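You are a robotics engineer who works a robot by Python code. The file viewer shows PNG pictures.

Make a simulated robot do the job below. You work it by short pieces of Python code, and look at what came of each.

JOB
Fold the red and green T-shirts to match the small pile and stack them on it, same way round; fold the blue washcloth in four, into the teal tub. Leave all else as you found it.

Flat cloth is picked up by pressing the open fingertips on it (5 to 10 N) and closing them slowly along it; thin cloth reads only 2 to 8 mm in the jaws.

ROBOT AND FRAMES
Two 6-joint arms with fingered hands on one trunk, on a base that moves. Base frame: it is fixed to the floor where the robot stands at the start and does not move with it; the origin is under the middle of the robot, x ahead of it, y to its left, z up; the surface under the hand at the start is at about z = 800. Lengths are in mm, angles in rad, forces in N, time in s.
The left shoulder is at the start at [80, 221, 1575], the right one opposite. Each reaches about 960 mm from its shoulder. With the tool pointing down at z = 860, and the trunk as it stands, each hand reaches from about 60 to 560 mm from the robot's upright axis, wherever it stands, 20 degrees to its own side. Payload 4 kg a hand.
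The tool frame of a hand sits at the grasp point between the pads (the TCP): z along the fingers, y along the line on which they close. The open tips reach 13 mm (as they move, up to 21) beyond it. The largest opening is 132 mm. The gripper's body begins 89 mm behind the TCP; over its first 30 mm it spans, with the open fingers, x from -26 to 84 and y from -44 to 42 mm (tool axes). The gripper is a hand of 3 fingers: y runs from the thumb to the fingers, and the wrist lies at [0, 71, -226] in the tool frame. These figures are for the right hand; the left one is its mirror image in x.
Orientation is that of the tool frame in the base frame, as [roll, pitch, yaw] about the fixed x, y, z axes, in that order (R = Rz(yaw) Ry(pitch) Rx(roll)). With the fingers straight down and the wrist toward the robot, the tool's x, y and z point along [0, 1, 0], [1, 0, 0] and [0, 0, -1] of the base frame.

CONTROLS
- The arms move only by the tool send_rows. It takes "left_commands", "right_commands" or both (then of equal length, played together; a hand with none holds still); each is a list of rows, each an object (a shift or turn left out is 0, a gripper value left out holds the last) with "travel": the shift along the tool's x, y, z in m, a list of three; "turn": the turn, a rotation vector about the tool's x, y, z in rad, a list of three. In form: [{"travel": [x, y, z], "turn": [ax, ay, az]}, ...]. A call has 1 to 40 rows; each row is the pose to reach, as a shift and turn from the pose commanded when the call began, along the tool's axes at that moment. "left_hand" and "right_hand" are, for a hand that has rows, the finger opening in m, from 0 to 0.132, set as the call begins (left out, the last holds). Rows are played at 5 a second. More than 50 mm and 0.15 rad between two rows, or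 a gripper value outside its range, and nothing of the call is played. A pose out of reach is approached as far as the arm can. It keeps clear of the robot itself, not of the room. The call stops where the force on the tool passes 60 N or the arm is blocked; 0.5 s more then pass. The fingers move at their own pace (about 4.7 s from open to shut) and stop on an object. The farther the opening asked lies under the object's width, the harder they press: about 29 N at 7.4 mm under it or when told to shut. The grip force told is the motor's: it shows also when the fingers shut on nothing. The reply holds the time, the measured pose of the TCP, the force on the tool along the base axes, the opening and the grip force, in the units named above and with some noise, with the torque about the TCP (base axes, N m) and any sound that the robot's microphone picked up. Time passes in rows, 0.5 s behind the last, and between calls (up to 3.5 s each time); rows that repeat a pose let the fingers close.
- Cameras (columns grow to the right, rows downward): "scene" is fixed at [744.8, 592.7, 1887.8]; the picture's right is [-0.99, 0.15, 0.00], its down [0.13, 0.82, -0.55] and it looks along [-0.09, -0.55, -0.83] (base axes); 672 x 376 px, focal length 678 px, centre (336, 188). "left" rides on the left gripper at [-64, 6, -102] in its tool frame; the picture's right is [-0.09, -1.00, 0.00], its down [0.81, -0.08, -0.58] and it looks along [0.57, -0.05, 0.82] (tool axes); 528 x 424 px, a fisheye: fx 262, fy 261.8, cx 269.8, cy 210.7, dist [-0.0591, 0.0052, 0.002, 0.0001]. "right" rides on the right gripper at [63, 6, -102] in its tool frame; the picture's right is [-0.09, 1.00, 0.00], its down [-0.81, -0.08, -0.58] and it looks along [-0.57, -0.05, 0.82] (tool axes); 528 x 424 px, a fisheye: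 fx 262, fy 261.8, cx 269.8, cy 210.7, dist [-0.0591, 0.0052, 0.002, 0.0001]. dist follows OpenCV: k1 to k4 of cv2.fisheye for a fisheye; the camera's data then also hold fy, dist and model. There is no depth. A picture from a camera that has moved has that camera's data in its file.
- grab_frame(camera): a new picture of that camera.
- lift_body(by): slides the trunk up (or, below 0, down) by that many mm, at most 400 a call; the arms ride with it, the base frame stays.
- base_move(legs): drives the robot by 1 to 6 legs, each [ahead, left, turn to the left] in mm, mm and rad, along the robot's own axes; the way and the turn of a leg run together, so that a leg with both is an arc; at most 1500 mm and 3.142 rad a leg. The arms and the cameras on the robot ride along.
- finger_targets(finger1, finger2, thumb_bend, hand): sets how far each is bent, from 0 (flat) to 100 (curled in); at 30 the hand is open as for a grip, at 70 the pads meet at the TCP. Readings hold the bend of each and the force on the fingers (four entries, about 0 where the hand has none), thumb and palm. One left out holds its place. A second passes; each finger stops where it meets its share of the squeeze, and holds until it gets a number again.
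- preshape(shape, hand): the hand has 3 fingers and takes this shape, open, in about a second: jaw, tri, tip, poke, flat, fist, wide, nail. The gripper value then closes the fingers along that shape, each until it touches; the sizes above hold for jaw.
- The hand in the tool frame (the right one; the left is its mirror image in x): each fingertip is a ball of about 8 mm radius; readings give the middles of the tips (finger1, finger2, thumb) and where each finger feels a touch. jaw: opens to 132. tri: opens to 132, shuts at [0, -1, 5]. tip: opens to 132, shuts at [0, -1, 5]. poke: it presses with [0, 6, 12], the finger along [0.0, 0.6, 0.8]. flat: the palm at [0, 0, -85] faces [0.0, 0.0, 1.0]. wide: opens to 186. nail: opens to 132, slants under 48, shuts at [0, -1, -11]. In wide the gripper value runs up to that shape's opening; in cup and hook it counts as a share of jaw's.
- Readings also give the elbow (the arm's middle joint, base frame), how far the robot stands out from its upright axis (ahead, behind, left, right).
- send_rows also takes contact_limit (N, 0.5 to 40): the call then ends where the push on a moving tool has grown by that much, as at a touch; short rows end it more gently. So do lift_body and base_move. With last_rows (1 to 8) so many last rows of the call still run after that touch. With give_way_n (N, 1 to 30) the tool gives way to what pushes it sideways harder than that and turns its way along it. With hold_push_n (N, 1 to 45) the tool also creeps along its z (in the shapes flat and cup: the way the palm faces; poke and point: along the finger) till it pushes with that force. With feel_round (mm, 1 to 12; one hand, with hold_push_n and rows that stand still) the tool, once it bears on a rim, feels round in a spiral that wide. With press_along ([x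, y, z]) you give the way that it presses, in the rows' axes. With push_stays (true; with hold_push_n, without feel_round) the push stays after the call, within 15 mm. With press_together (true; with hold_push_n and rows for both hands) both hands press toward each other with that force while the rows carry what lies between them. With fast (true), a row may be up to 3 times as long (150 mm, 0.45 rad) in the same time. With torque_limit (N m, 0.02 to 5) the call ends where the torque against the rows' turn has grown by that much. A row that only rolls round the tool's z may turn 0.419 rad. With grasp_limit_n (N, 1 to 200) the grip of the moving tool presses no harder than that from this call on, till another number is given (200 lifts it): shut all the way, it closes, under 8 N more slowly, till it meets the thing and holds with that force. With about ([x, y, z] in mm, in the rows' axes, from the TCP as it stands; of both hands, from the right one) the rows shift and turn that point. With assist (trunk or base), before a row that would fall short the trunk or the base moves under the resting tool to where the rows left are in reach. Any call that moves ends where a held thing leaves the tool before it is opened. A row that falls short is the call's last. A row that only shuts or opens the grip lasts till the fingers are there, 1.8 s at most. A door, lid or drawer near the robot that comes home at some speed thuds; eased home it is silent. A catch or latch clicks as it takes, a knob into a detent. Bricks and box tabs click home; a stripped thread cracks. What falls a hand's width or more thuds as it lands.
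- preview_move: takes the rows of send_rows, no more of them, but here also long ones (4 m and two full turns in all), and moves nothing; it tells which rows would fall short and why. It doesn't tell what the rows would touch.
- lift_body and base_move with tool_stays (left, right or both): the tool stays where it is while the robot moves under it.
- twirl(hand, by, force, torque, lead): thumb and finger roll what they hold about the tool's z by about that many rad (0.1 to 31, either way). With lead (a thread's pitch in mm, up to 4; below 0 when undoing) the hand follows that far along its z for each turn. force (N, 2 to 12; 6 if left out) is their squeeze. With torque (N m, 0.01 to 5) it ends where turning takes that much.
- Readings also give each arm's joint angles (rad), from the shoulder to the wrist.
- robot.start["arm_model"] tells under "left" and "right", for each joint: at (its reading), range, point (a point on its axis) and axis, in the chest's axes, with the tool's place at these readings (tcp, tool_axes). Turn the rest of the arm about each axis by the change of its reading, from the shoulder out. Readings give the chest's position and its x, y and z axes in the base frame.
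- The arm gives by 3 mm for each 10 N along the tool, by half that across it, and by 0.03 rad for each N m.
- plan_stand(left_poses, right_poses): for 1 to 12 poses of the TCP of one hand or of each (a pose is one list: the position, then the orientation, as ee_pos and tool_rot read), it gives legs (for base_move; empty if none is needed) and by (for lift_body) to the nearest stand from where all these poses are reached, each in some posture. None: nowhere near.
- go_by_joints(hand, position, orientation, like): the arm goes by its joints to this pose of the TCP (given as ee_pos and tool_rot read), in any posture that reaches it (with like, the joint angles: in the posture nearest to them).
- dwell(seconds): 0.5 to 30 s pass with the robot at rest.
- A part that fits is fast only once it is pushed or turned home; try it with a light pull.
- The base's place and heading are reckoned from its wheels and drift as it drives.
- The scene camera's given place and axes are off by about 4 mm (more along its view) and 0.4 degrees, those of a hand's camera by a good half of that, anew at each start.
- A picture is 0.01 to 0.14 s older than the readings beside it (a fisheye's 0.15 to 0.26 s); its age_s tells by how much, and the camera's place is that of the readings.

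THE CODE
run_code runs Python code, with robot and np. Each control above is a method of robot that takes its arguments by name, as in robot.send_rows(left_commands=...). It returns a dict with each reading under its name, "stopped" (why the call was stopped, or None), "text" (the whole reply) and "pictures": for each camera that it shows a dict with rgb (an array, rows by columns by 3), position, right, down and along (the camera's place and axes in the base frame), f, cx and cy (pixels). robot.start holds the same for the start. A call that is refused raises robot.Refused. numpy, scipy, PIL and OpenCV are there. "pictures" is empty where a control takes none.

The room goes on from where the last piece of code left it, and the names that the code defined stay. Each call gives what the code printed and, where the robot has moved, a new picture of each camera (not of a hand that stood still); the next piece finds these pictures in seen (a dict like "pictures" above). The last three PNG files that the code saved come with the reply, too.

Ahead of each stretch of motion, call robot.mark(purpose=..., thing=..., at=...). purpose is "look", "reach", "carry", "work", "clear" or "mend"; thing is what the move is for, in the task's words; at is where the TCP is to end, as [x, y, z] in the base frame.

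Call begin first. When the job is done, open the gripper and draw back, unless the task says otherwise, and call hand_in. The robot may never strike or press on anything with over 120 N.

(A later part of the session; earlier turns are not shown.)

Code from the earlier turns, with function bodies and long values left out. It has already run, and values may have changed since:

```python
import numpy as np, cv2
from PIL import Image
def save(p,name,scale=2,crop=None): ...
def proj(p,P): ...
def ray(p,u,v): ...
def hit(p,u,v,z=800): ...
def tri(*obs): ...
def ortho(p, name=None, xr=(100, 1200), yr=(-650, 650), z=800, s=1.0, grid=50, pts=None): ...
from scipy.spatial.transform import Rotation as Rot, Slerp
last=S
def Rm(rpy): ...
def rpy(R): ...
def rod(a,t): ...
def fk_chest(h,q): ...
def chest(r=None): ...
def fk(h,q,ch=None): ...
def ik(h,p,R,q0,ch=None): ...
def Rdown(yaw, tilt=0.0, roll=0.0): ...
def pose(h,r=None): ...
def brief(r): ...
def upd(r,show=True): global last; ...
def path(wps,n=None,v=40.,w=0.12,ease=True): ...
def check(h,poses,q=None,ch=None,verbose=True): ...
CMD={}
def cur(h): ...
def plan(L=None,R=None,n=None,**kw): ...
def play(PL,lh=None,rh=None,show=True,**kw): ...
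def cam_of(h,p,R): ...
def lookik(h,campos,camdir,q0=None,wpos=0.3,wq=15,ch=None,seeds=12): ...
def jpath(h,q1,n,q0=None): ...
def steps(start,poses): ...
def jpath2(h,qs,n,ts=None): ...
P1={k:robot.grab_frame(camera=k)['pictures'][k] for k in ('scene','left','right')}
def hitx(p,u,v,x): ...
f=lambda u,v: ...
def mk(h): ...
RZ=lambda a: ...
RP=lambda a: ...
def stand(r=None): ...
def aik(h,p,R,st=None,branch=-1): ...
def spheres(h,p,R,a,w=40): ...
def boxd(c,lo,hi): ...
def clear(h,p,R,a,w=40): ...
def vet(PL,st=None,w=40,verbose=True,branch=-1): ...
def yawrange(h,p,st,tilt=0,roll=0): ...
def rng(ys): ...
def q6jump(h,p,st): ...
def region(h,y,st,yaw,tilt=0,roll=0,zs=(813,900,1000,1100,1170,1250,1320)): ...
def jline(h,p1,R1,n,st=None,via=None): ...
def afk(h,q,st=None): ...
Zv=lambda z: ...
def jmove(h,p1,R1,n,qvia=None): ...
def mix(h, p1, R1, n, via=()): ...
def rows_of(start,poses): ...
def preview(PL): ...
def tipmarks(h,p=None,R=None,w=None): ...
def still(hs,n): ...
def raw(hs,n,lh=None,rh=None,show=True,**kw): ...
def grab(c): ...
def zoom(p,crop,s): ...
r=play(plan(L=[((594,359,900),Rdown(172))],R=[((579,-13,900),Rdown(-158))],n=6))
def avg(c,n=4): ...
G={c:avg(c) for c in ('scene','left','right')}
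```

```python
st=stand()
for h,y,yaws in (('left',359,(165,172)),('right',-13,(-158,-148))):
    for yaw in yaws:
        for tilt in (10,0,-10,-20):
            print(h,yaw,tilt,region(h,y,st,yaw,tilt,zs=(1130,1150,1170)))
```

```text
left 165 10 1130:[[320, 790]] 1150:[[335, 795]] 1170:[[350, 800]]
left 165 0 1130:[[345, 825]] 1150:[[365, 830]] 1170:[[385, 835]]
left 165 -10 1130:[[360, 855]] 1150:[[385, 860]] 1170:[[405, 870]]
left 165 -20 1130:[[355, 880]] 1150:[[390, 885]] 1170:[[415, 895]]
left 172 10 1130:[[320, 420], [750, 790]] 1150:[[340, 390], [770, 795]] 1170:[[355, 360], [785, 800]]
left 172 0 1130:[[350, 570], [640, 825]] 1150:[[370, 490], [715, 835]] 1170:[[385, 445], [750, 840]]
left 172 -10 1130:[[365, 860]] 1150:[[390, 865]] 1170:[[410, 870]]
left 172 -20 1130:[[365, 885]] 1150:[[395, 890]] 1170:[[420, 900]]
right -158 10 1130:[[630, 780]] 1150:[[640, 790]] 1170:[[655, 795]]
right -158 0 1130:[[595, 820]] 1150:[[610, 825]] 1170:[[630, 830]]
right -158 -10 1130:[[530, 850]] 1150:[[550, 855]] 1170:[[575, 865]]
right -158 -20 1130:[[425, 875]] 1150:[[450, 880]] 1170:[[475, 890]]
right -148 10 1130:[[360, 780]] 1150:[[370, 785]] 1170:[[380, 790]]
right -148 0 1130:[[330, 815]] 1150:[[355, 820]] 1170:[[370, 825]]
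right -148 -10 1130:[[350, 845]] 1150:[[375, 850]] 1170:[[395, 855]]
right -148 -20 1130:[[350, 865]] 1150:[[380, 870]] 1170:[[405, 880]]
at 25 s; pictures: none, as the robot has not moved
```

```python
robot.mark(purpose='work',thing='red T-shirt',at=[340,361,1155])
PL=plan(L=[((565,360,1000),Rdown(170,2)),((455,361,1110),Rdown(165,6)),((340,361,1155),Rdown(163,12))],
        R=[((555,-14,1000),Rdown(-155,2)),((452,-15,1110),Rdown(-146,6)),((340,-15,1155),Rdown(-138,12))],v=30)
if vet(PL,w=0) and preview(PL): r=play(PL)
```

```text
left n 16 margin 0.08 (row 15 joint 3) Dmax 625 jump 0.11 {'towel': 110, 'wallR': 799, 'wallF': 418, 'counter': 106, 'table': 172} qend [ 0.15 -0.22  2.48  0.21 -1.81  2.79]
right n 16 margin 0.12 (row 15 joint 3) Dmax 621 jump 0.10 {'towel': 135, 'wallR': 354, 'wallF': 454, 'counter': 465, 'table': 172} qend [-0.32 -0.17  2.44  0.2  -1.81  2.82]
 arm-arm 270 at row 15
preview: ['every row is in reach']
t=28.7 stopped=None
 l p=[341.2, 360.4, 1152.9] rpy=[2.927, -0.002, -1.869] F=[0.7, -0.2, -1.2] w=0.3 g=29.1 q=[0.15, -0.22, 0.0, 2.48, 0.21, -1.81, 2.79]
 r p=[340.4, -13.9, 1153.3] rpy=[2.934, 0.002, -0.847] F=[0.7, 1.8, 0.2] w=0.0 g=29.1 q=[-0.33, -0.18, 0.0, 2.45, 0.19, -1.8, 2.83]
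 base [-2.5, 114.3, -0.002] chest [2.0, 109.8, 1575.1]
 left joints allow a turn about the tool's z of: [0.524, -0.175] | right joints allow a turn about the tool's z of: [0.175, -0.524]
at 29 s; pictures: scene, right, left
```

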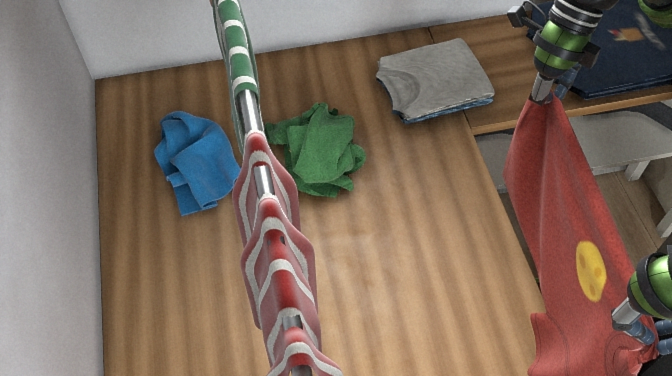

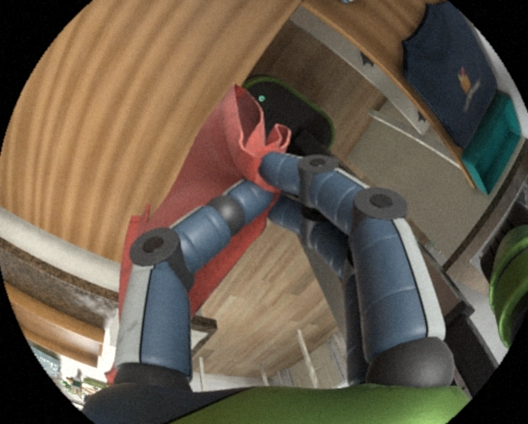

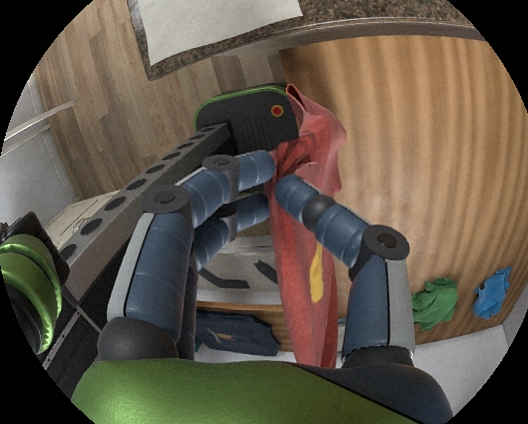

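```python
brief(last)
P4={c:avg(c) for c in ('scene','left','right')}
save(P4['left'],'left.png',2.5); save(P4['right'],'right.png',2.5)
Image.fromarray(zoom(P4['scene'],(470,60,672,376),3)).save('z.png')
```

```text
t=28.7 stopped=None
 l p=[341.2, 360.4, 1152.9] rpy=[2.927, -0.002, -1.869] F=[0.7, -0.2, -1.2] w=0.3 g=29.1 q=[0.15, -0.22, 0.0, 2.48, 0.21, -1.81, 2.79]
 r p=[340.4, -13.9, 1153.3] rpy=[2.934, 0.002, -0.847] F=[0.7, 1.8, 0.2] w=0.0 g=29.1 q=[-0.33, -0.18, 0.0, 2.45, 0.19, -1.8, 2.83]
 base [-2.5, 114.3, -0.002] chest [2.0, 109.8, 1575.1]
 left joints allow a turn about the tool's z of: [0.524, -0.175] | right joints allow a turn about the tool's z of: [0.175, -0.524]
at 32 s; pictures: left.png, right.png, z.png
```

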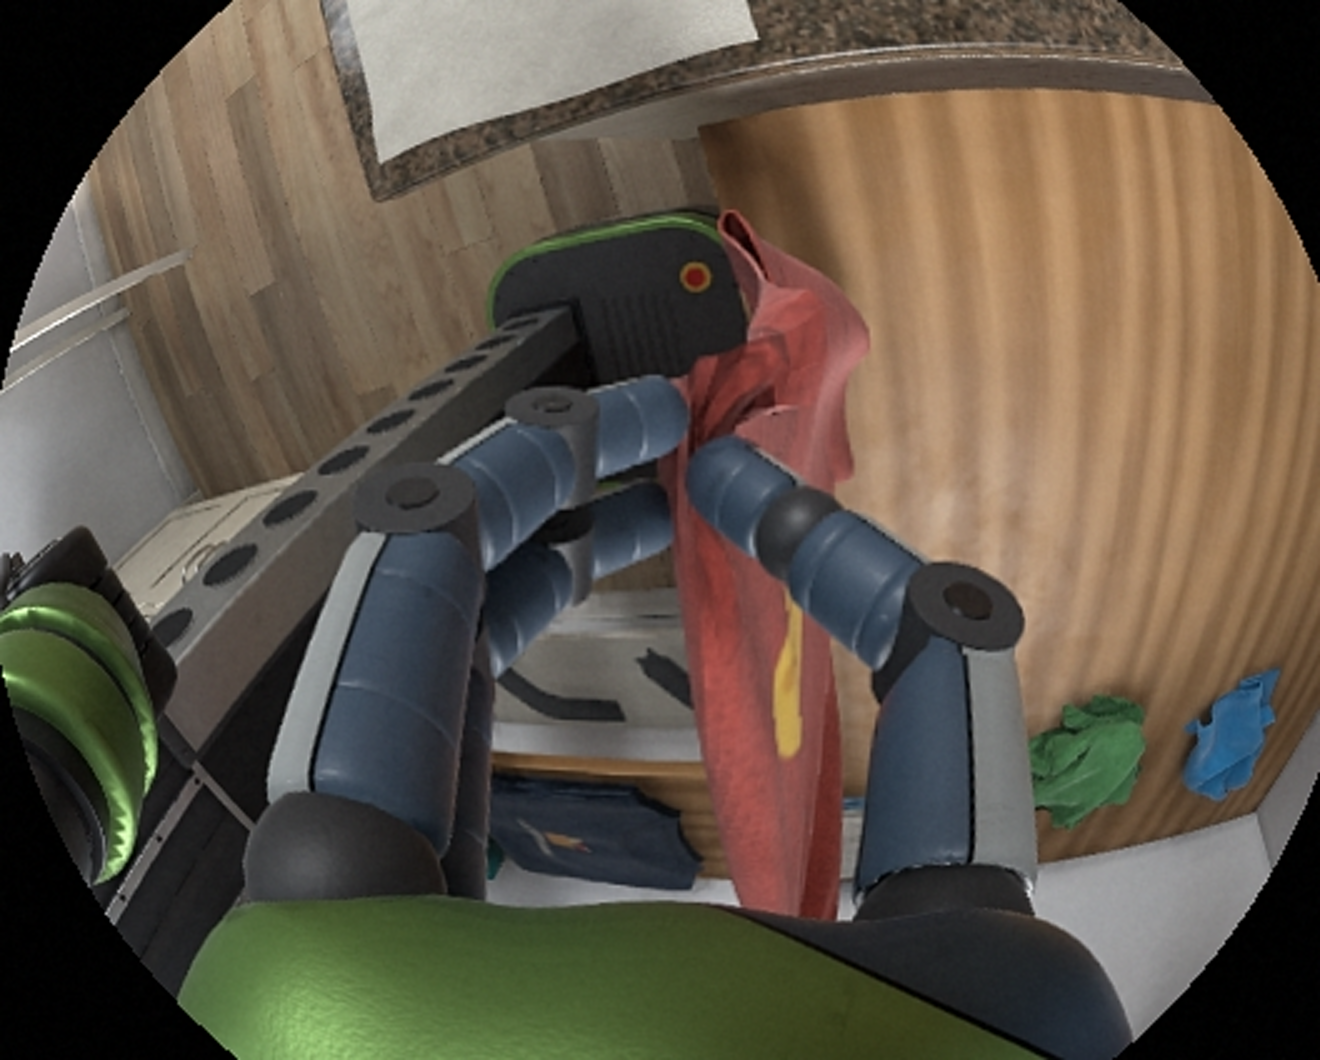

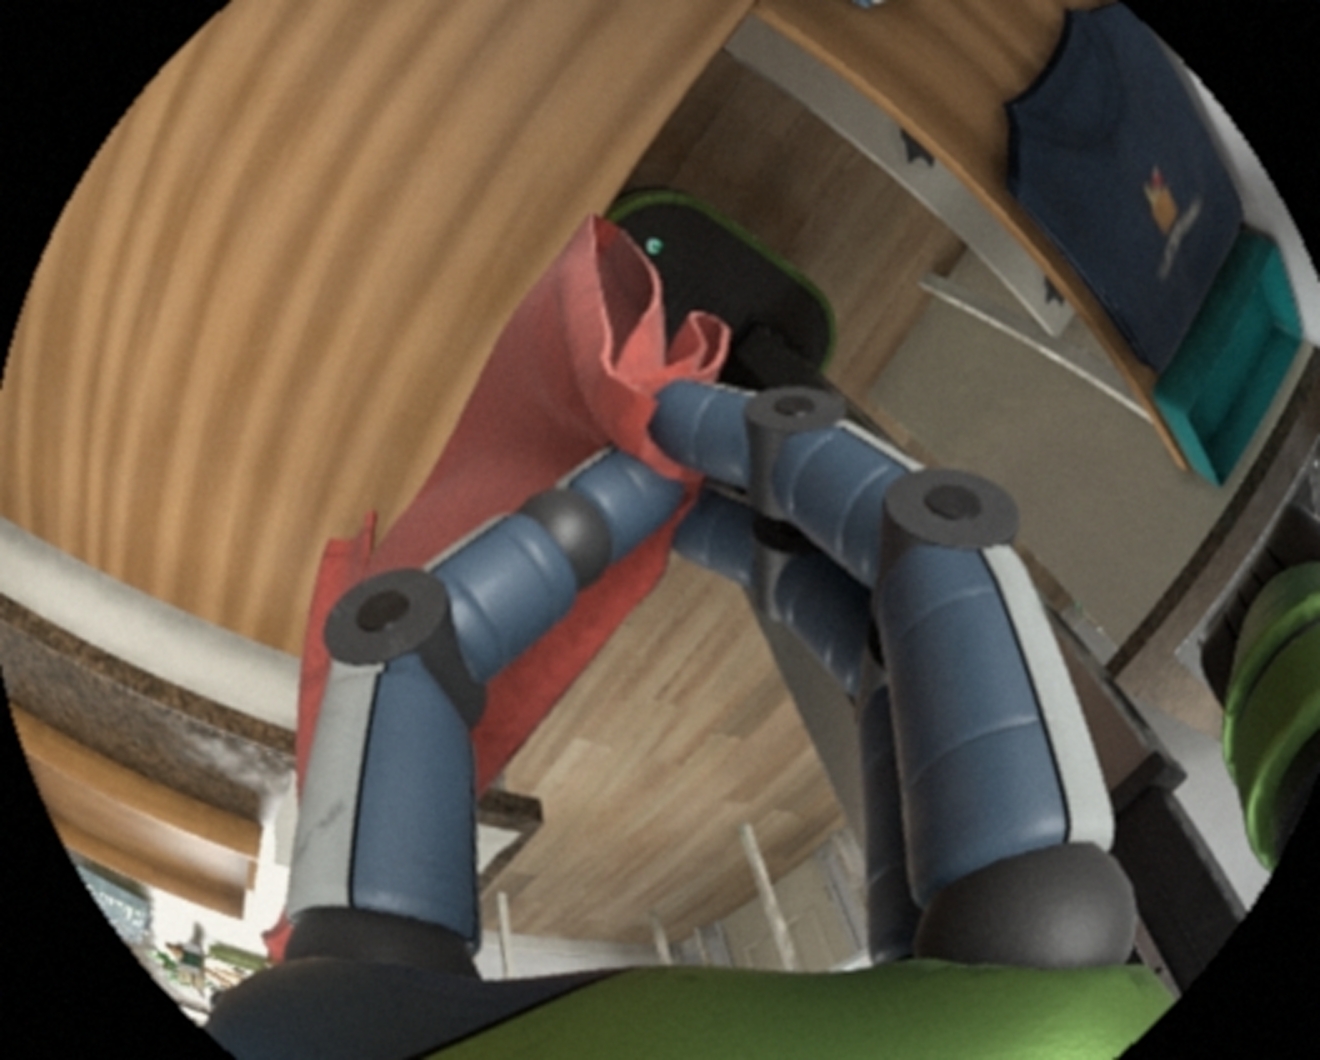

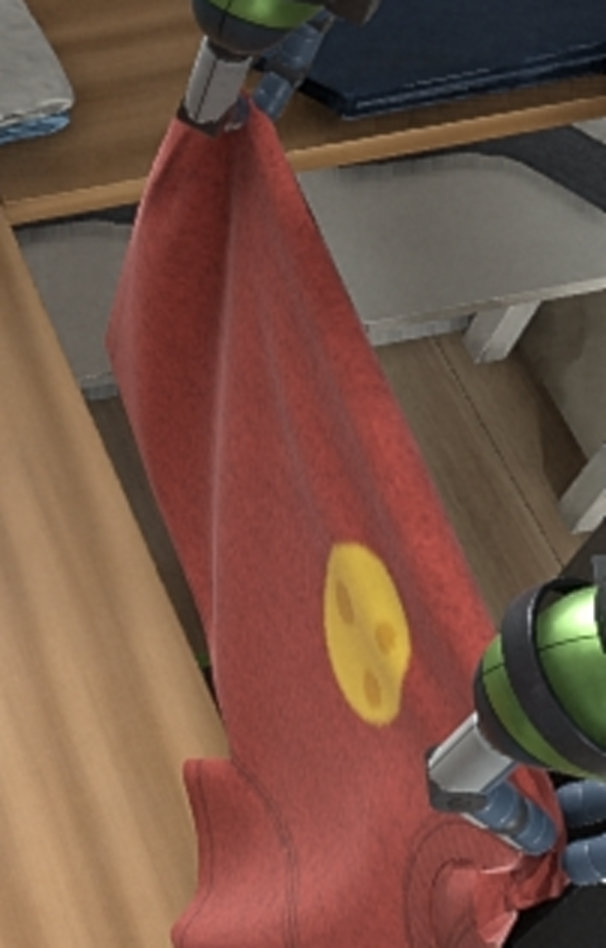

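```python
zs=lambda u,v,crop,s:((u+.5)/s-.5+crop[0],(v+.5)/s-.5+crop[1])
c=(470,60)
print(tri((P4['scene'],*zs(184,762,c,3)),(P4['left'],*f(850,478))), tri((P4['scene'],*zs(173,925,c,3)),(P4['left'],*f(868,345))), tri((P4['scene'],*zs(184,762,c,3)),(P4['right'],*f(327,541))))
print('hem corner',tri((P4['scene'],*zs(107,342,c,3)),(P4['right'],*f(595,214))))
R4=P4['right']
print('tub',tri((R4,*f(1222,484)),(P1['right'],*f(768,946))),tri((R4,*f(1160,378)),(P1['right'],*f(725,880))))
for nm,(u,v) in dict(rim_fl=(1222,484),rim_nl=(1157,380),rim_fr=(1303,338),rim_nr=(1275,243),shelf_end=(1186,468),cab_low=(868,395),cab_top=(1108,668),cab_top2=(1318,345)).items():
    print(nm,[hit(R4,*f(u,v),z).round().tolist() for z in (0,800,860,900)])
for nm,(u,v) in dict(b1=(488,310),b2=(510,255),b3=(600,225),b4=(690,212),b5=(722,228),floor_counter=(530,143),floor_counter2=(690,138),table_corner=(700,128),gran_corner=(376,201)).items():
    print(nm,[hit(P4['left'],*f(u,v),z).round().tolist() for z in (0,150,250,800,880)])
```

```text
(array([368.3282202 , 209.53119041, 874.41902031]), [np.float64(3.1116427655690124), np.float64(3.1116427655690986)]) (array([387.38006874, 282.72822158, 827.59121318]), [np.float64(0.6210396850686514), np.float64(0.6210396850686755)]) (array([387.46465224, 222.81183232, 905.13375501]), [np.float64(5.932528297217047), np.float64(5.9325282972170434)])
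hem corner (array([345.33055039, -38.29222832, 904.66919914]), [np.float64(1.7553498071114304), np.float64(1.755349807111443)])
tub (array([-463.67436741, -301.16493328,  865.31232632]), [np.float64(2.391073193024677), np.float64(2.3910731930245976)]) (array([-211.63569351, -287.56489619,  838.22422319]), [np.float64(0.8460158608503381), np.float64(0.8460158608504351)])
rim_fl [[-2387.0, -866.0, 0.0], [-613.0, -346.0, 800.0], [-480.0, -307.0, 860.0], [-392.0, -281.0, 900.0]]
rim_nl [[-1426.0, -751.0, 0.0], [-265.0, -304.0, 800.0], [-178.0, -271.0, 860.0], [-120.0, -249.0, 900.0]]
rim_fr [[-2343.0, -1769.0, 0.0], [-597.0, -673.0, 800.0], [-466.0, -591.0, 860.0], [-379.0, -536.0, 900.0]]
rim_nr [[-1662.0, -1716.0, 0.0], [-351.0, -654.0, 800.0], [-252.0, -574.0, 860.0], [-187.0, -521.0, 900.0]]
shelf_end [[-1979.0, -703.0, 0.0], [-466.0, -287.0, 800.0], [-352.0, -256.0, 860.0], [-276.0, -235.0, 900.0]]
cab_low [[-519.0, -27.0, 0.0], [63.0, -42.0, 800.0], [107.0, -43.0, 860.0], [136.0, -44.0, 900.0]]
cab_top [[-2720.0, 140.0, 0.0], [-734.0, 18.0, 800.0], [-585.0, 9.0, 860.0], [-486.0, 3.0, 900.0]]
cab_top2 [[-2568.0, -1921.0, 0.0], [-679.0, -728.0, 800.0], [-537.0, -639.0, 860.0], [-443.0, -579.0, 900.0]]
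b1 [[-378.0, 213.0, 0.0], [-288.0, 238.0, 150.0], [-228.0, 254.0, 250.0], [102.0, 343.0, 800.0], [150.0, 356.0, 880.0]]
b2 [[-288.0, 323.0, 0.0], [-209.0, 334.0, 150.0], [-156.0, 342.0, 250.0], [135.0, 382.0, 800.0], [177.0, 388.0, 880.0]]
b3 [[-76.0, 340.0, 0.0], [-22.0, 349.0, 150.0], [14.0, 355.0, 250.0], [211.0, 389.0, 800.0], [240.0, 394.0, 880.0]]
b4 [[108.0, 332.0, 0.0], [140.0, 342.0, 150.0], [161.0, 348.0, 250.0], [278.0, 386.0, 800.0], [295.0, 391.0, 880.0]]
b5 [[163.0, 289.0, 0.0], [188.0, 305.0, 150.0], [205.0, 315.0, 250.0], [298.0, 370.0, 800.0], [311.0, 378.0, 880.0]]
floor_counter [[-181.0, 552.0, 0.0], [-115.0, 536.0, 150.0], [-70.0, 525.0, 250.0], [173.0, 466.0, 800.0], [209.0, 457.0, 880.0]]
floor_counter2 [[138.0, 481.0, 0.0], [167.0, 473.0, 150.0], [185.0, 468.0, 250.0], [289.0, 440.0, 800.0], [304.0, 436.0, 880.0]]
table_corner [[161.0, 498.0, 0.0], [187.0, 488.0, 150.0], [204.0, 482.0, 250.0], [297.0, 446.0, 800.0], [311.0, 441.0, 880.0]]
gran_corner [[-596.0, 552.0, 0.0], [-480.0, 536.0, 150.0], [-402.0, 525.0, 250.0], [23.0, 465.0, 800.0], [85.0, 457.0, 880.0]]
at 32 s; pictures: none, as the robot has not moved
```

```python
PLa=plan(L=[((280,361,1110),Rdown(163,12)),((240,361,1060),Rdown(165,10))],R=[((280,-15,1110),Rdown(-134,12)),((240,-15,1060),Rdown(-132,10))],v=25)
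ok=vet(PLa,w=0)
st2=(2,110,1425,0)
W={'left':[(np.array([240,361,910.]),Rdown(165,10)),(np.array([380,361,915.]),Rdown(168,10)),(np.array([560,361,880.]),Rdown(170,12)),(np.array([672,361,828.]),Rdown(170,14))],
   'right':[(np.array([240,-15,910.]),Rdown(-132,10)),(np.array([380,-15,915.]),Rdown(-146,10)),(np.array([560,-15,880.]),Rdown(-156,12)),(np.array([672,-15,828.]),Rdown(-158,14))]}
ok2=vet({h:path(W[h],n=20) for h in W},st2,w=0)
if ok and ok2 and preview(PLa):
    robot.mark(purpose='work',thing='red T-shirt',at=[672,361,828])
    r=play(PLa)
    r=upd(robot.lift_body(by=-150)); CMD.clear()
```

```text
left n 8 margin 0.05 (row 3 joint 3) Dmax 313 jump 0.09 {'towel': 322, 'wallR': 759, 'wallF': 656, 'counter': 171, 'table': 322} qend [ 0.28 -0.67  2.46  0.27 -1.34  2.6 ]
right n 8 margin 0.09 (row 3 joint 3) Dmax 324 jump 0.09 {'towel': 326, 'wallR': 289, 'wallF': 667, 'counter': 481, 'table': 291} qend [-0.48 -0.6   2.43  0.18 -1.34  2.78]
 arm-arm 269 at row 3
left n 20 margin 0.11 (row 14 joint 6) Dmax 685 jump 0.15 {'towel': 51, 'wallR': 766, 'wallF': 310, 'counter': 51, 'table': 85} qend [ 0.06  0.61  0.84  0.12 -1.02  2.87]
right n 20 margin 0.10 (row 13 joint 6) Dmax 691 jump 0.16 {'towel': 59, 'wallR': 297, 'wallF': 332, 'counter': 436, 'table': 85} qend [-0.15  0.65  0.79  0.12 -0.99  2.87]
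 arm-arm 260 at row 19
preview: ["left hand would fall short: row 7, 8 (row 7: the arm would meet the robot's body; short by 7.0 mm and 0.0 rad; no clear posture reaches the last pose from here; it does with the base 71.0 mm ahead and 71.0 to the left; it does with the tool turned by [0.07, 0.244, 0.0] rad about the base axes; with assist the robot looks for a place from which the rows are in reach)"]
at 32 s; pictures: scene
```

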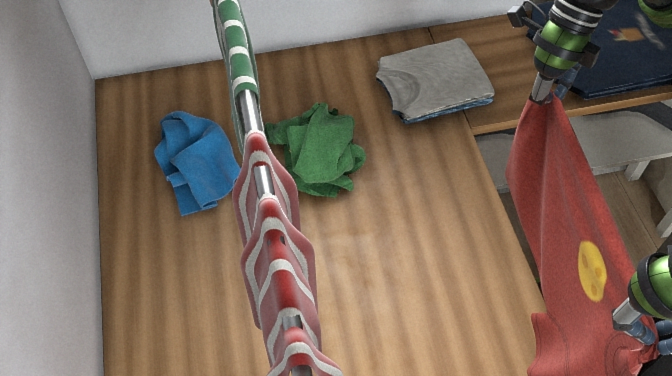

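```python
PLa=plan(L=[((285,361,1110),Rdown(163,18)),((245,361,1060),Rdown(163,26))],R=[((285,-15,1110),Rdown(-136,18)),((245,-15,1060),Rdown(-136,26))],v=25)
ok=vet(PLa,w=0)
if ok and preview(PLa):
    robot.mark(purpose='work',thing='red T-shirt',at=[672,361,828])
    r=play(PLa)
    r=upd(robot.lift_body(by=-150)); CMD.clear()
```

```text
left n 8 margin 0.08 (row 1 joint 3) Dmax 347 jump 0.05 {'towel': 320, 'wallR': 795, 'wallF': 653, 'counter': 173, 'table': 310} qend [ 0.1  -0.46  2.35  0.09 -1.66  2.77]
right n 8 margin 0.06 (row 7 joint 6) Dmax 363 jump 0.04 {'towel': 325, 'wallR': 311, 'wallF': 665, 'counter': 471, 'table': 291} qend [-0.56 -0.38  2.3   0.05 -1.68  2.94]
 arm-arm 217 at row 7
preview: ['every row is in reach']
t=34.3 stopped=None
 l p=[246.1, 361.6, 1058.5] rpy=[2.681, 0.002, -1.872] F=[0.5, -0.5, -1.4] w=0.6 g=28.8 q=[0.1, -0.47, 0.0, 2.35, 0.09, -1.66, 2.76]
 r p=[245.6, -13.9, 1058.5] rpy=[2.683, 0.005, -0.81] F=[-0.1, 1.8, -0.1] w=0.0 g=28.6 q=[-0.56, -0.39, 0.0, 2.3, 0.05, -1.68, 2.96]
 base [-2.6, 114.3, -0.002] chest [0.8, 109.6, 1575.1]
 left joints allow a turn about the tool's z of: [0.698, -0.175] | right joints allow a turn about the tool's z of: [0.0, -0.873]
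t=36.7 stopped=None
 l p=[246.5, 361.1, 909.5] rpy=[2.681, 0.002, -1.872] F=[0.4, -0.6, -2.0] w=0.6 g=29.1 q=[0.1, -0.47, 0.0, 2.35, 0.09, -1.66, 2.76]
 r p=[245.7, -13.3, 909.6] rpy=[2.684, 0.003, -0.808] F=[-0.2, 2.2, -0.4] w=0.0 g=28.5 q=[-0.57, -0.39, 0.0, 2.3, 0.05, -1.68, 2.96]
 base [-2.5, 114.3, -0.002] chest [0.9, 109.5, 1425.3]
at 37 s; pictures: scene, right, left
```

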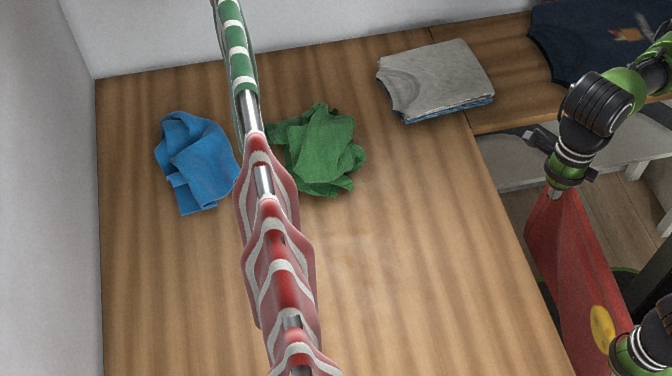

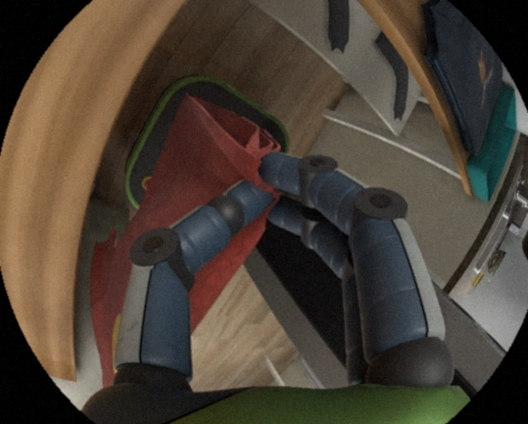

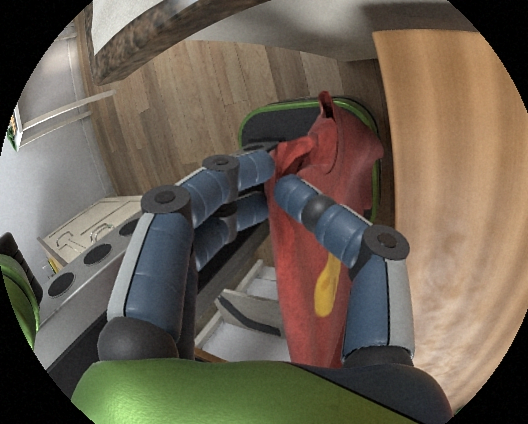

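```python
P5=dict(seen)
PL=plan(L=[((380,361,915),Rdown(166,18)),((560,361,880),Rdown(170,14)),((672,361,828),Rdown(170,14))],
        R=[((380,-15,915),Rdown(-144,18)),((560,-15,880),Rdown(-155,14)),((672,-15,828),Rdown(-158,14))],v=26)
if vet(PL,w=0) and preview(PL): r=play(PL)
```

```text
left n 21 margin 0.10 (row 14 joint 6) Dmax 686 jump 0.14 {'towel': 51, 'wallR': 799, 'wallF': 310, 'counter': 51, 'table': 85} qend [ 0.06  0.62  0.84  0.12 -1.01  2.87]
right n 21 margin 0.07 (row 0 joint 6) Dmax 693 jump 0.15 {'towel': 59, 'wallR': 318, 'wallF': 332, 'counter': 418, 'table': 85} qend [-0.16  0.65  0.77  0.12 -0.99  2.87]
 arm-arm 218 at row 0
preview: ['every row is in reach']
t=42.1 stopped=None
 l p=[672.4, 362.2, 826.9] rpy=[2.896, -0.007, -1.744] F=[-0.1, -1.1, -1.1] w=0.6 g=29.0 q=[0.06, 0.59, 0.0, 0.89, 0.12, -1.04, 2.87]
 r p=[672.0, -15.1, 827.1] rpy=[2.899, -0.002, -1.185] F=[0.0, 1.5, 0.0] w=0.0 g=29.3 q=[-0.16, 0.61, 0.0, 0.85, 0.12, -1.01, 2.87]
 base [-2.6, 114.3, -0.002] chest [4.6, 109.9, 1425.6]
 left joints allow a turn about the tool's z of: [0.873, 0.0] | right joints allow a turn about the tool's z of: [0.0, -0.698]
at 42 s; pictures: scene, right, left
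```

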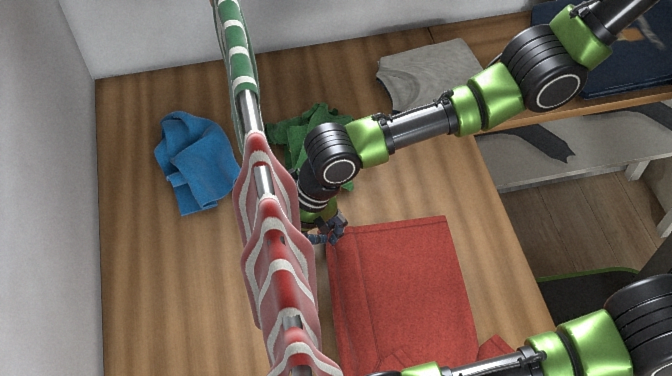

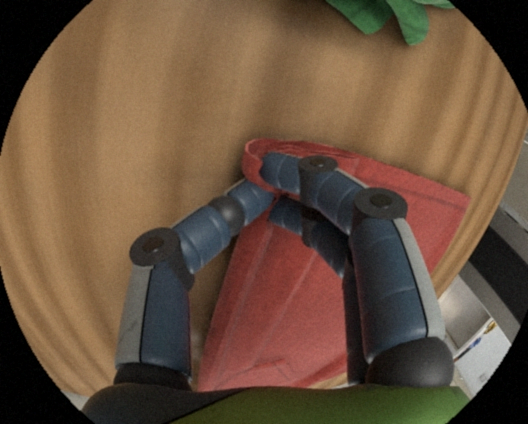

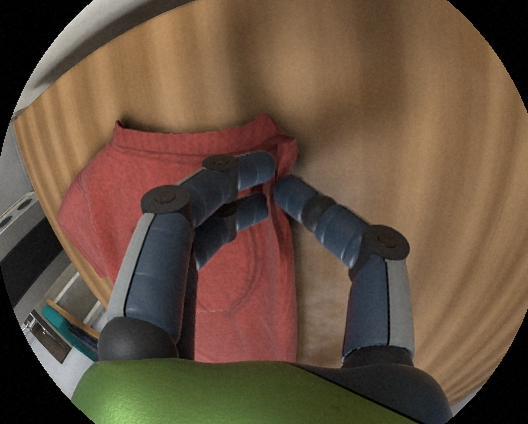

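```python
G={c:avg(c,2) for c in ('scene','left','right')}
def tri_o(G,xr,yr,z=803,s=1.3,grid=50,cams=('left','scene','right'),pts=None,name='o.png'):
    Image.fromarray(np.hstack([ortho(G[c],xr=xr,yr=yr,z=z,s=s,grid=grid,pts=pts) for c in cams])).save(name)
tri_o(G,(280,760),(-100,450),s=1.15)
```

```text
at 42 s; pictures: o.png
```

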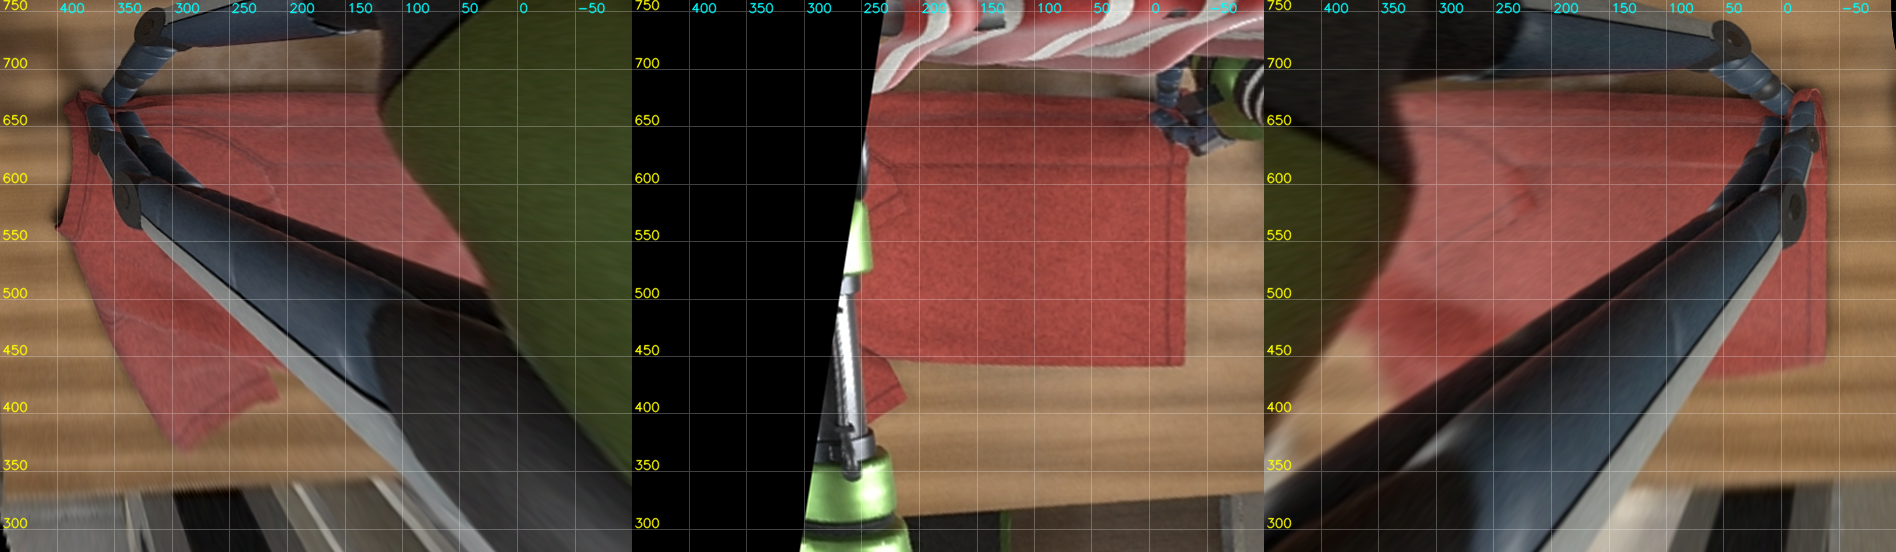

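```python
robot.mark(purpose='clear',thing='red T-shirt',at=[680,361,880])
def seq(*parts):
    out={h:[] for h in parts[0]}
    for P in parts:
        for h in out: out[h]+=P[h]
    return out
r=play(still(('left','right'),4),lh=32,rh=32,show=False)
robot.mark(purpose='reach',thing='red T-shirt, near sleeve and hem corner',at=[392,287,885])
PL=plan(L=[((678,361,875),Rdown(170,10)),((560,330,915),Rdown(166,4)),((400,288,885),Rdown(160))],
        R=[((678,-15,875),Rdown(-158,10)),((580,-17,915),Rdown(-156,4)),((465,-18,885),Rdown(-150))],v=38)
if vet(PL,w=32) and preview(PL): r=play(PL)
G={c:avg(c,2) for c in ('scene','left','right')}
tri_o(G,(280,760),(-100,450),s=1.15)
```

```text
left n 12 margin 0.12 (row 1 joint 6) Dmax 673 jump 0.20 {'towel': 24, 'wallR': 777, 'wallF': 309, 'counter': 60, 'table': 103} qend [-0.07 -0.33  2.16  0.19 -1.16  2.85]
right n 12 margin 0.12 (row 5 joint 6) Dmax 682 jump 0.18 {'towel': 37, 'wallR': 360, 'wallF': 331, 'counter': 455, 'table': 99} qend [-0.18 -0.12  1.99  0.24 -1.2   2.78]
 arm-arm 233 at row 11
preview: ['every row is in reach']
t=47.4 stopped=None
 l p=[399.4, 288.0, 885.2] rpy=[-3.14, -0.003, -1.916] F=[-0.2, -0.1, -0.9] w=33.6 g=0.1 q=[-0.07, -0.34, 0.0, 2.17, 0.2, -1.16, 2.85]
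 r p=[464.0, -18.8, 884.8] rpy=[-3.14, -0.003, -1.049] F=[0.9, 0.8, 1.1] w=32.5 g=0.1 q=[-0.18, -0.13, 0.0, 2.0, 0.23, -1.2, 2.79]
 base [-2.5, 114.3, -0.002] chest [1.7, 109.6, 1425.7]
 left joints allow a turn about the tool's z of: [1.396, 0.0] | right joints allow a turn about the tool's z of: [0.175, -1.396]
at 47 s; pictures: scene, right, left, o.png
```

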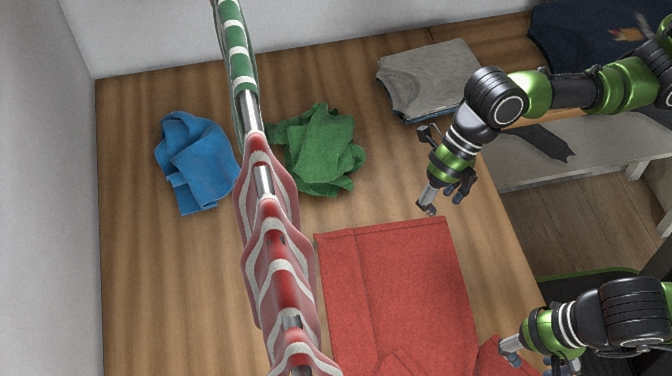

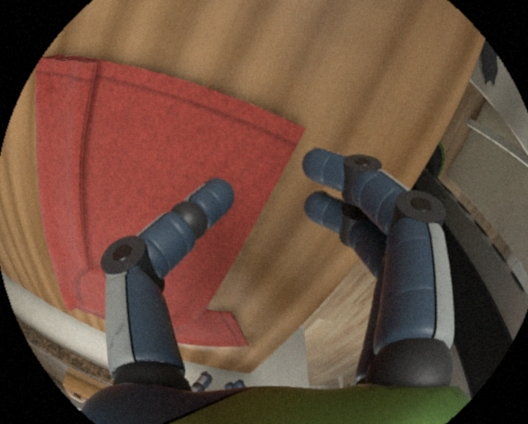

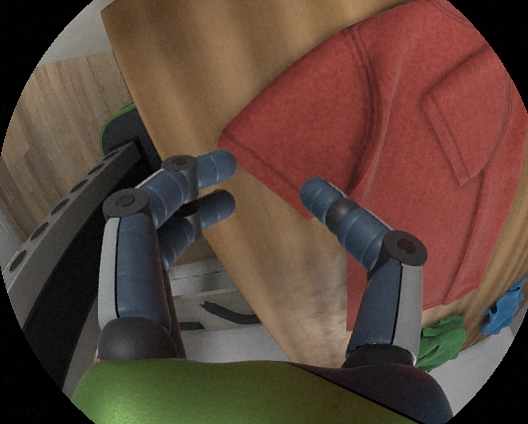

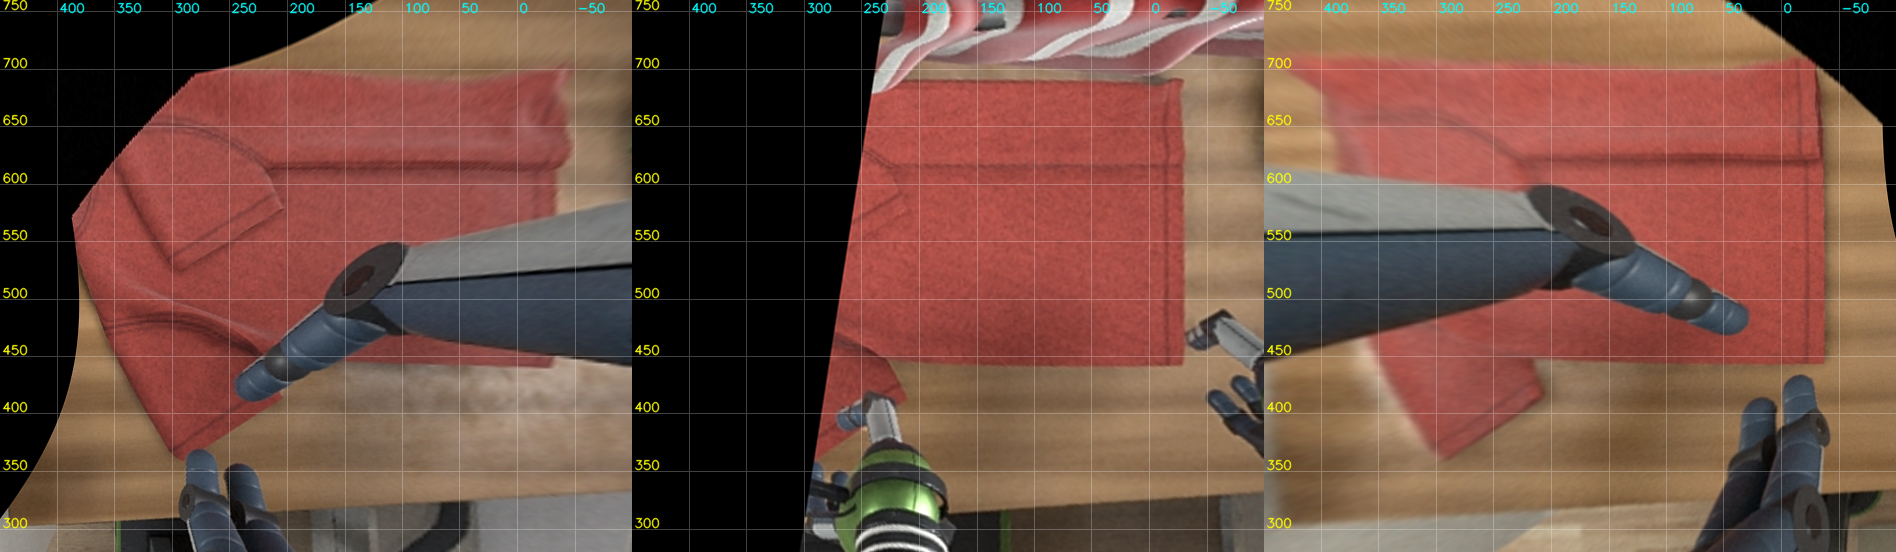

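```python
def pinch(L=None,R=None,lh=None,rh=None,push=7,via=None,nclose=6):
    # L,R: (xyz of the TCP just above the touch, orientation)
    kw={}
    if L is not None: kw['L']=(via.get('left',[]) if via else [])+[L]
    if R is not None: kw['R']=(via.get('right',[]) if via else [])+[R]
    PL=plan(v=25,**kw); hs=tuple(PL)
    if not vet(PL,w=32,verbose=False): vet(PL,w=32); raise RuntimeError('reach')
    r=play(PL,lh=lh,rh=rh,show=False)
    if r['stopped']: brief(r); raise RuntimeError('stopped')
    for k in range(4):
        r=raw(hs,4 if k==0 else 3,hold_push_n=push,show=False)
        print('press',[(r[h+'_ee_pos'],r[h+'_contact_force'][2]) for h in hs])
        if all(r[h+'_contact_force'][2]>push*0.65 for h in hs): break
    else: raise RuntimeError('no touch')
    r=raw(hs,nclose,lh=0 if 'left' in hs else None,rh=0 if 'right' in hs else None,hold_push_n=push,show=False)
    for h in hs: print(h,'shut',r[h+'_ee_pos'],'F',r[h+'_contact_force'],'w',r[h+'_grip_width'],'g',r[h+'_grasp_force'],'gap %.1f'%gap(h))
    return r
def gap(h):
    t=np.array(last[h+'_fingertips']); return (t[0,1]+t[1,1])/2-t[2,1]
robot.mark(purpose='reach',thing='red T-shirt, near sleeve and hem corner',at=[391,286,816])
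r=pinch(L=((391,286,818),Rdown(170)),R=((470,-13,818),Rdown(-156)))
```

```text
left n 5 margin -0.08 (row 4 joint 6) Dmax 455 jump 0.07 {'towel': 316, 'wallR': 770, 'wallF': 605, 'counter': 100, 'table': 78} qend [-0.13 -0.36  1.99  0.04 -0.93  3.09]
right n 5 margin 0.11 (row 4 joint 6) Dmax 510 jump 0.06 {'towel': 267, 'wallR': 360, 'wallF': 551, 'counter': 447, 'table': 78} qend [-0.21 -0.12  1.79  0.16 -0.99  2.89]
 arm-arm 226 at row 4
Traceback (most recent call last):
  File "code34", line 22, in <module>
    r=pinch(L=((391,286,818),Rdown(170)),R=((470,-13,818),Rdown(-156)))
  File "code34", line 8, in pinch
    if not vet(PL,w=32,verbose=False): vet(PL,w=32); raise RuntimeError('reach')
                                                     ^^^^^^^^^^^^^^^^^^^^^^^^^^^
RuntimeError: reach
at 47 s; pictures: none, as the robot has not moved
```

```python
r=pinch(L=((391,286,818),Rdown(162)),R=((470,-13,818),Rdown(-156)))
```

```text
press [([390.4, 285.7, 815.9], 8.1), ([468.9, -13.5, 815.6], 6.5)]
left shut [389.9, 286.1, 815.2] F [1.1, -0.3, 7.3] w 0.0 g 29.4 gap 11.6
right shut [468.8, -13.4, 815.8] F [-0.8, 0.4, 7.0] w 0.0 g 29.3 gap 16.0
at 54 s; pictures: scene, right, left
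```

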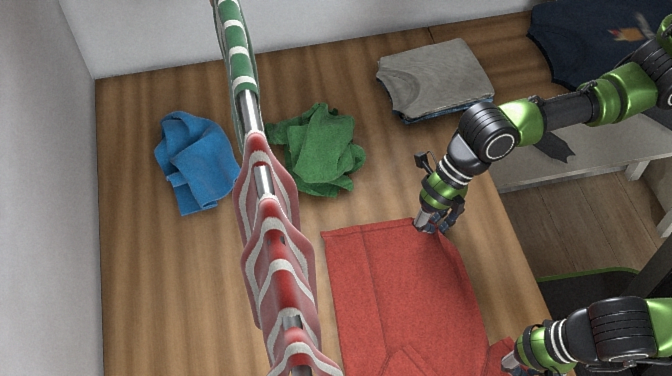

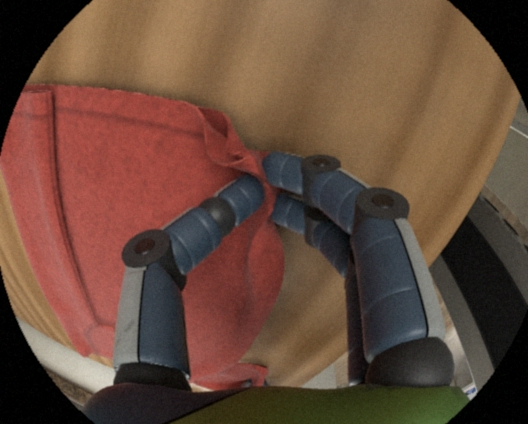

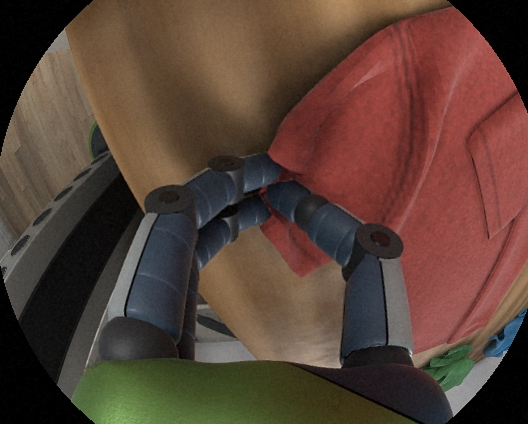

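```python
G={c:avg(c,2) for c in ('scene','left','right')}
tri_o(G,(280,760),(-100,450),s=1.15,z=806)
Image.fromarray(np.hstack([zoom(G['left'],(190,100,380,280),4),zoom(G['right'],(160,80,350,260),4)])).save('z.png')
```

```text
at 54 s; pictures: o.png, z.png
```

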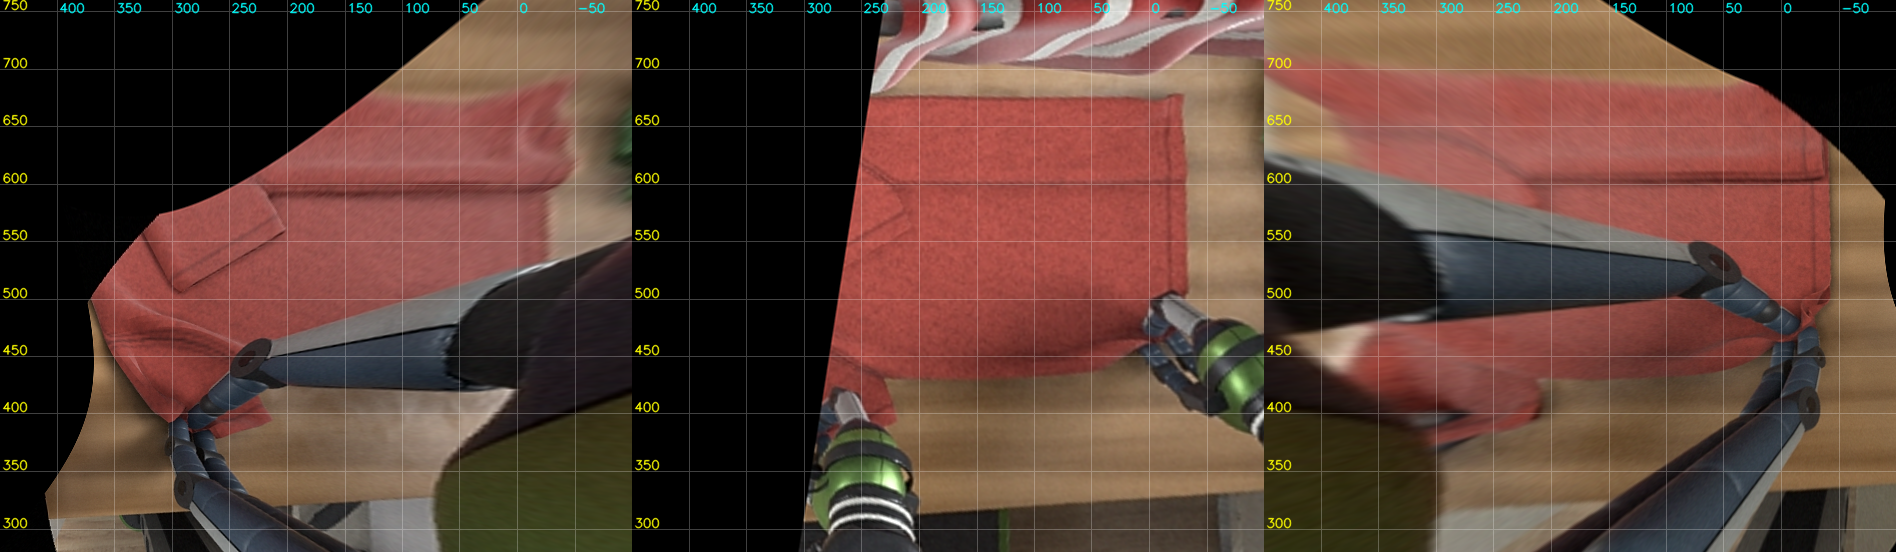

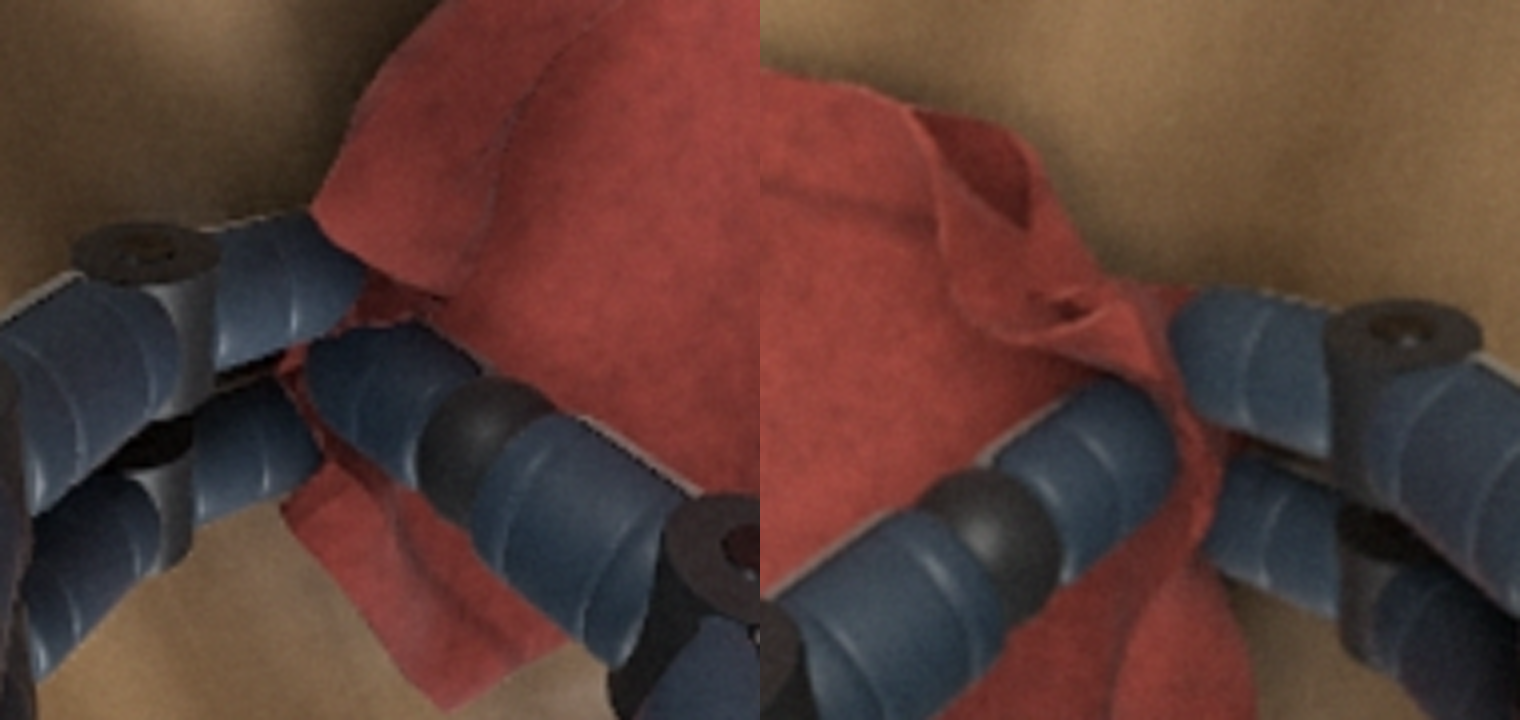

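```python
def arc(p0,p1,hgt,R0,R1,n,sharp=1.0):
    p0=np.array(p0,float); p1=np.array(p1,float); sl=Slerp([0,1],Rot.from_matrix([R0,R1])); out=[]
    for i in range(1,n+1):
        t=i/n; a=np.pi*t; s=(1-np.cos(a))/2
        out.append((p0+(p1-p0)*s+Zv(hgt*np.sin(a)**sharp),sl(s).as_matrix()))
    return out
robot.mark(purpose='work',thing='red T-shirt, second side fold',at=[601,286,829])
PL={'left':arc(cur('left')[0],(601,286,829),85,cur('left')[1],Rdown(168,8),14),'right':arc(cur('right')[0],(522,-13,828),30,cur('right')[1],Rdown(-160,8),14)}
if vet(PL,w=0) and preview(PL): r=play(PL)
```

```text
left n 14 margin 0.01 (row 11 joint 6) Dmax 610 jump 0.10 {'towel': 117, 'wallR': 751, 'wallF': 399, 'counter': 105, 'table': 88} qend [-0.07  0.3   1.34  0.08 -1.08  2.99]
right n 14 margin 0.02 (row 12 joint 6) Dmax 557 jump 0.03 {'towel': 203, 'wallR': 360, 'wallF': 495, 'counter': 446, 'table': 83} qend [-0.21  0.1   1.59  0.08 -1.14  2.98]
 arm-arm 206 at row 13
at 54 s; pictures: none, as the robot has not moved
```

```python
PL={'left':arc(cur('left')[0],(601,286,829),85,cur('left')[1],Rdown(163,5),14),'right':arc(cur('right')[0],(522,-13,828),30,cur('right')[1],Rdown(-156,5),14)}
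if vet(PL,w=0) and preview(PL): r=play(PL)
```

```text
left n 14 margin 0.09 (row 6 joint 6) Dmax 603 jump 0.09 {'towel': 127, 'wallR': 759, 'wallF': 406, 'counter': 105, 'table': 89} qend [-0.06  0.27  1.38  0.15 -1.05  2.87]
right n 14 margin 0.10 (row 6 joint 6) Dmax 550 jump 0.03 {'towel': 213, 'wallR': 360, 'wallF': 502, 'counter': 447, 'table': 83} qend [-0.19  0.07  1.62  0.15 -1.1   2.89]
 arm-arm 216 at row 7
preview: ['every row is in reach']
t=57.5 stopped=None
 l p=[601.3, 286.2, 826.6] rpy=[3.054, -0.002, -1.862] F=[-0.4, -0.8, 0.5] w=0.0 g=29.0 q=[-0.06, 0.24, 0.0, 1.4, 0.15, -1.05, 2.88]
 r p=[522.2, -13.2, 825.3] rpy=[3.056, 0.002, -1.152] F=[0.5, 0.5, 1.2] w=0.0 g=28.9 q=[-0.19, 0.05, 0.0, 1.64, 0.15, -1.09, 2.89]
 base [-2.6, 114.3, -0.002] chest [3.3, 109.6, 1425.7]
 left joints allow a turn about the tool's z of: [5.934, 0.0] | right joints allow a turn about the tool's z of: [0.0, -1.745]
at 58 s; pictures: scene, right, left
```

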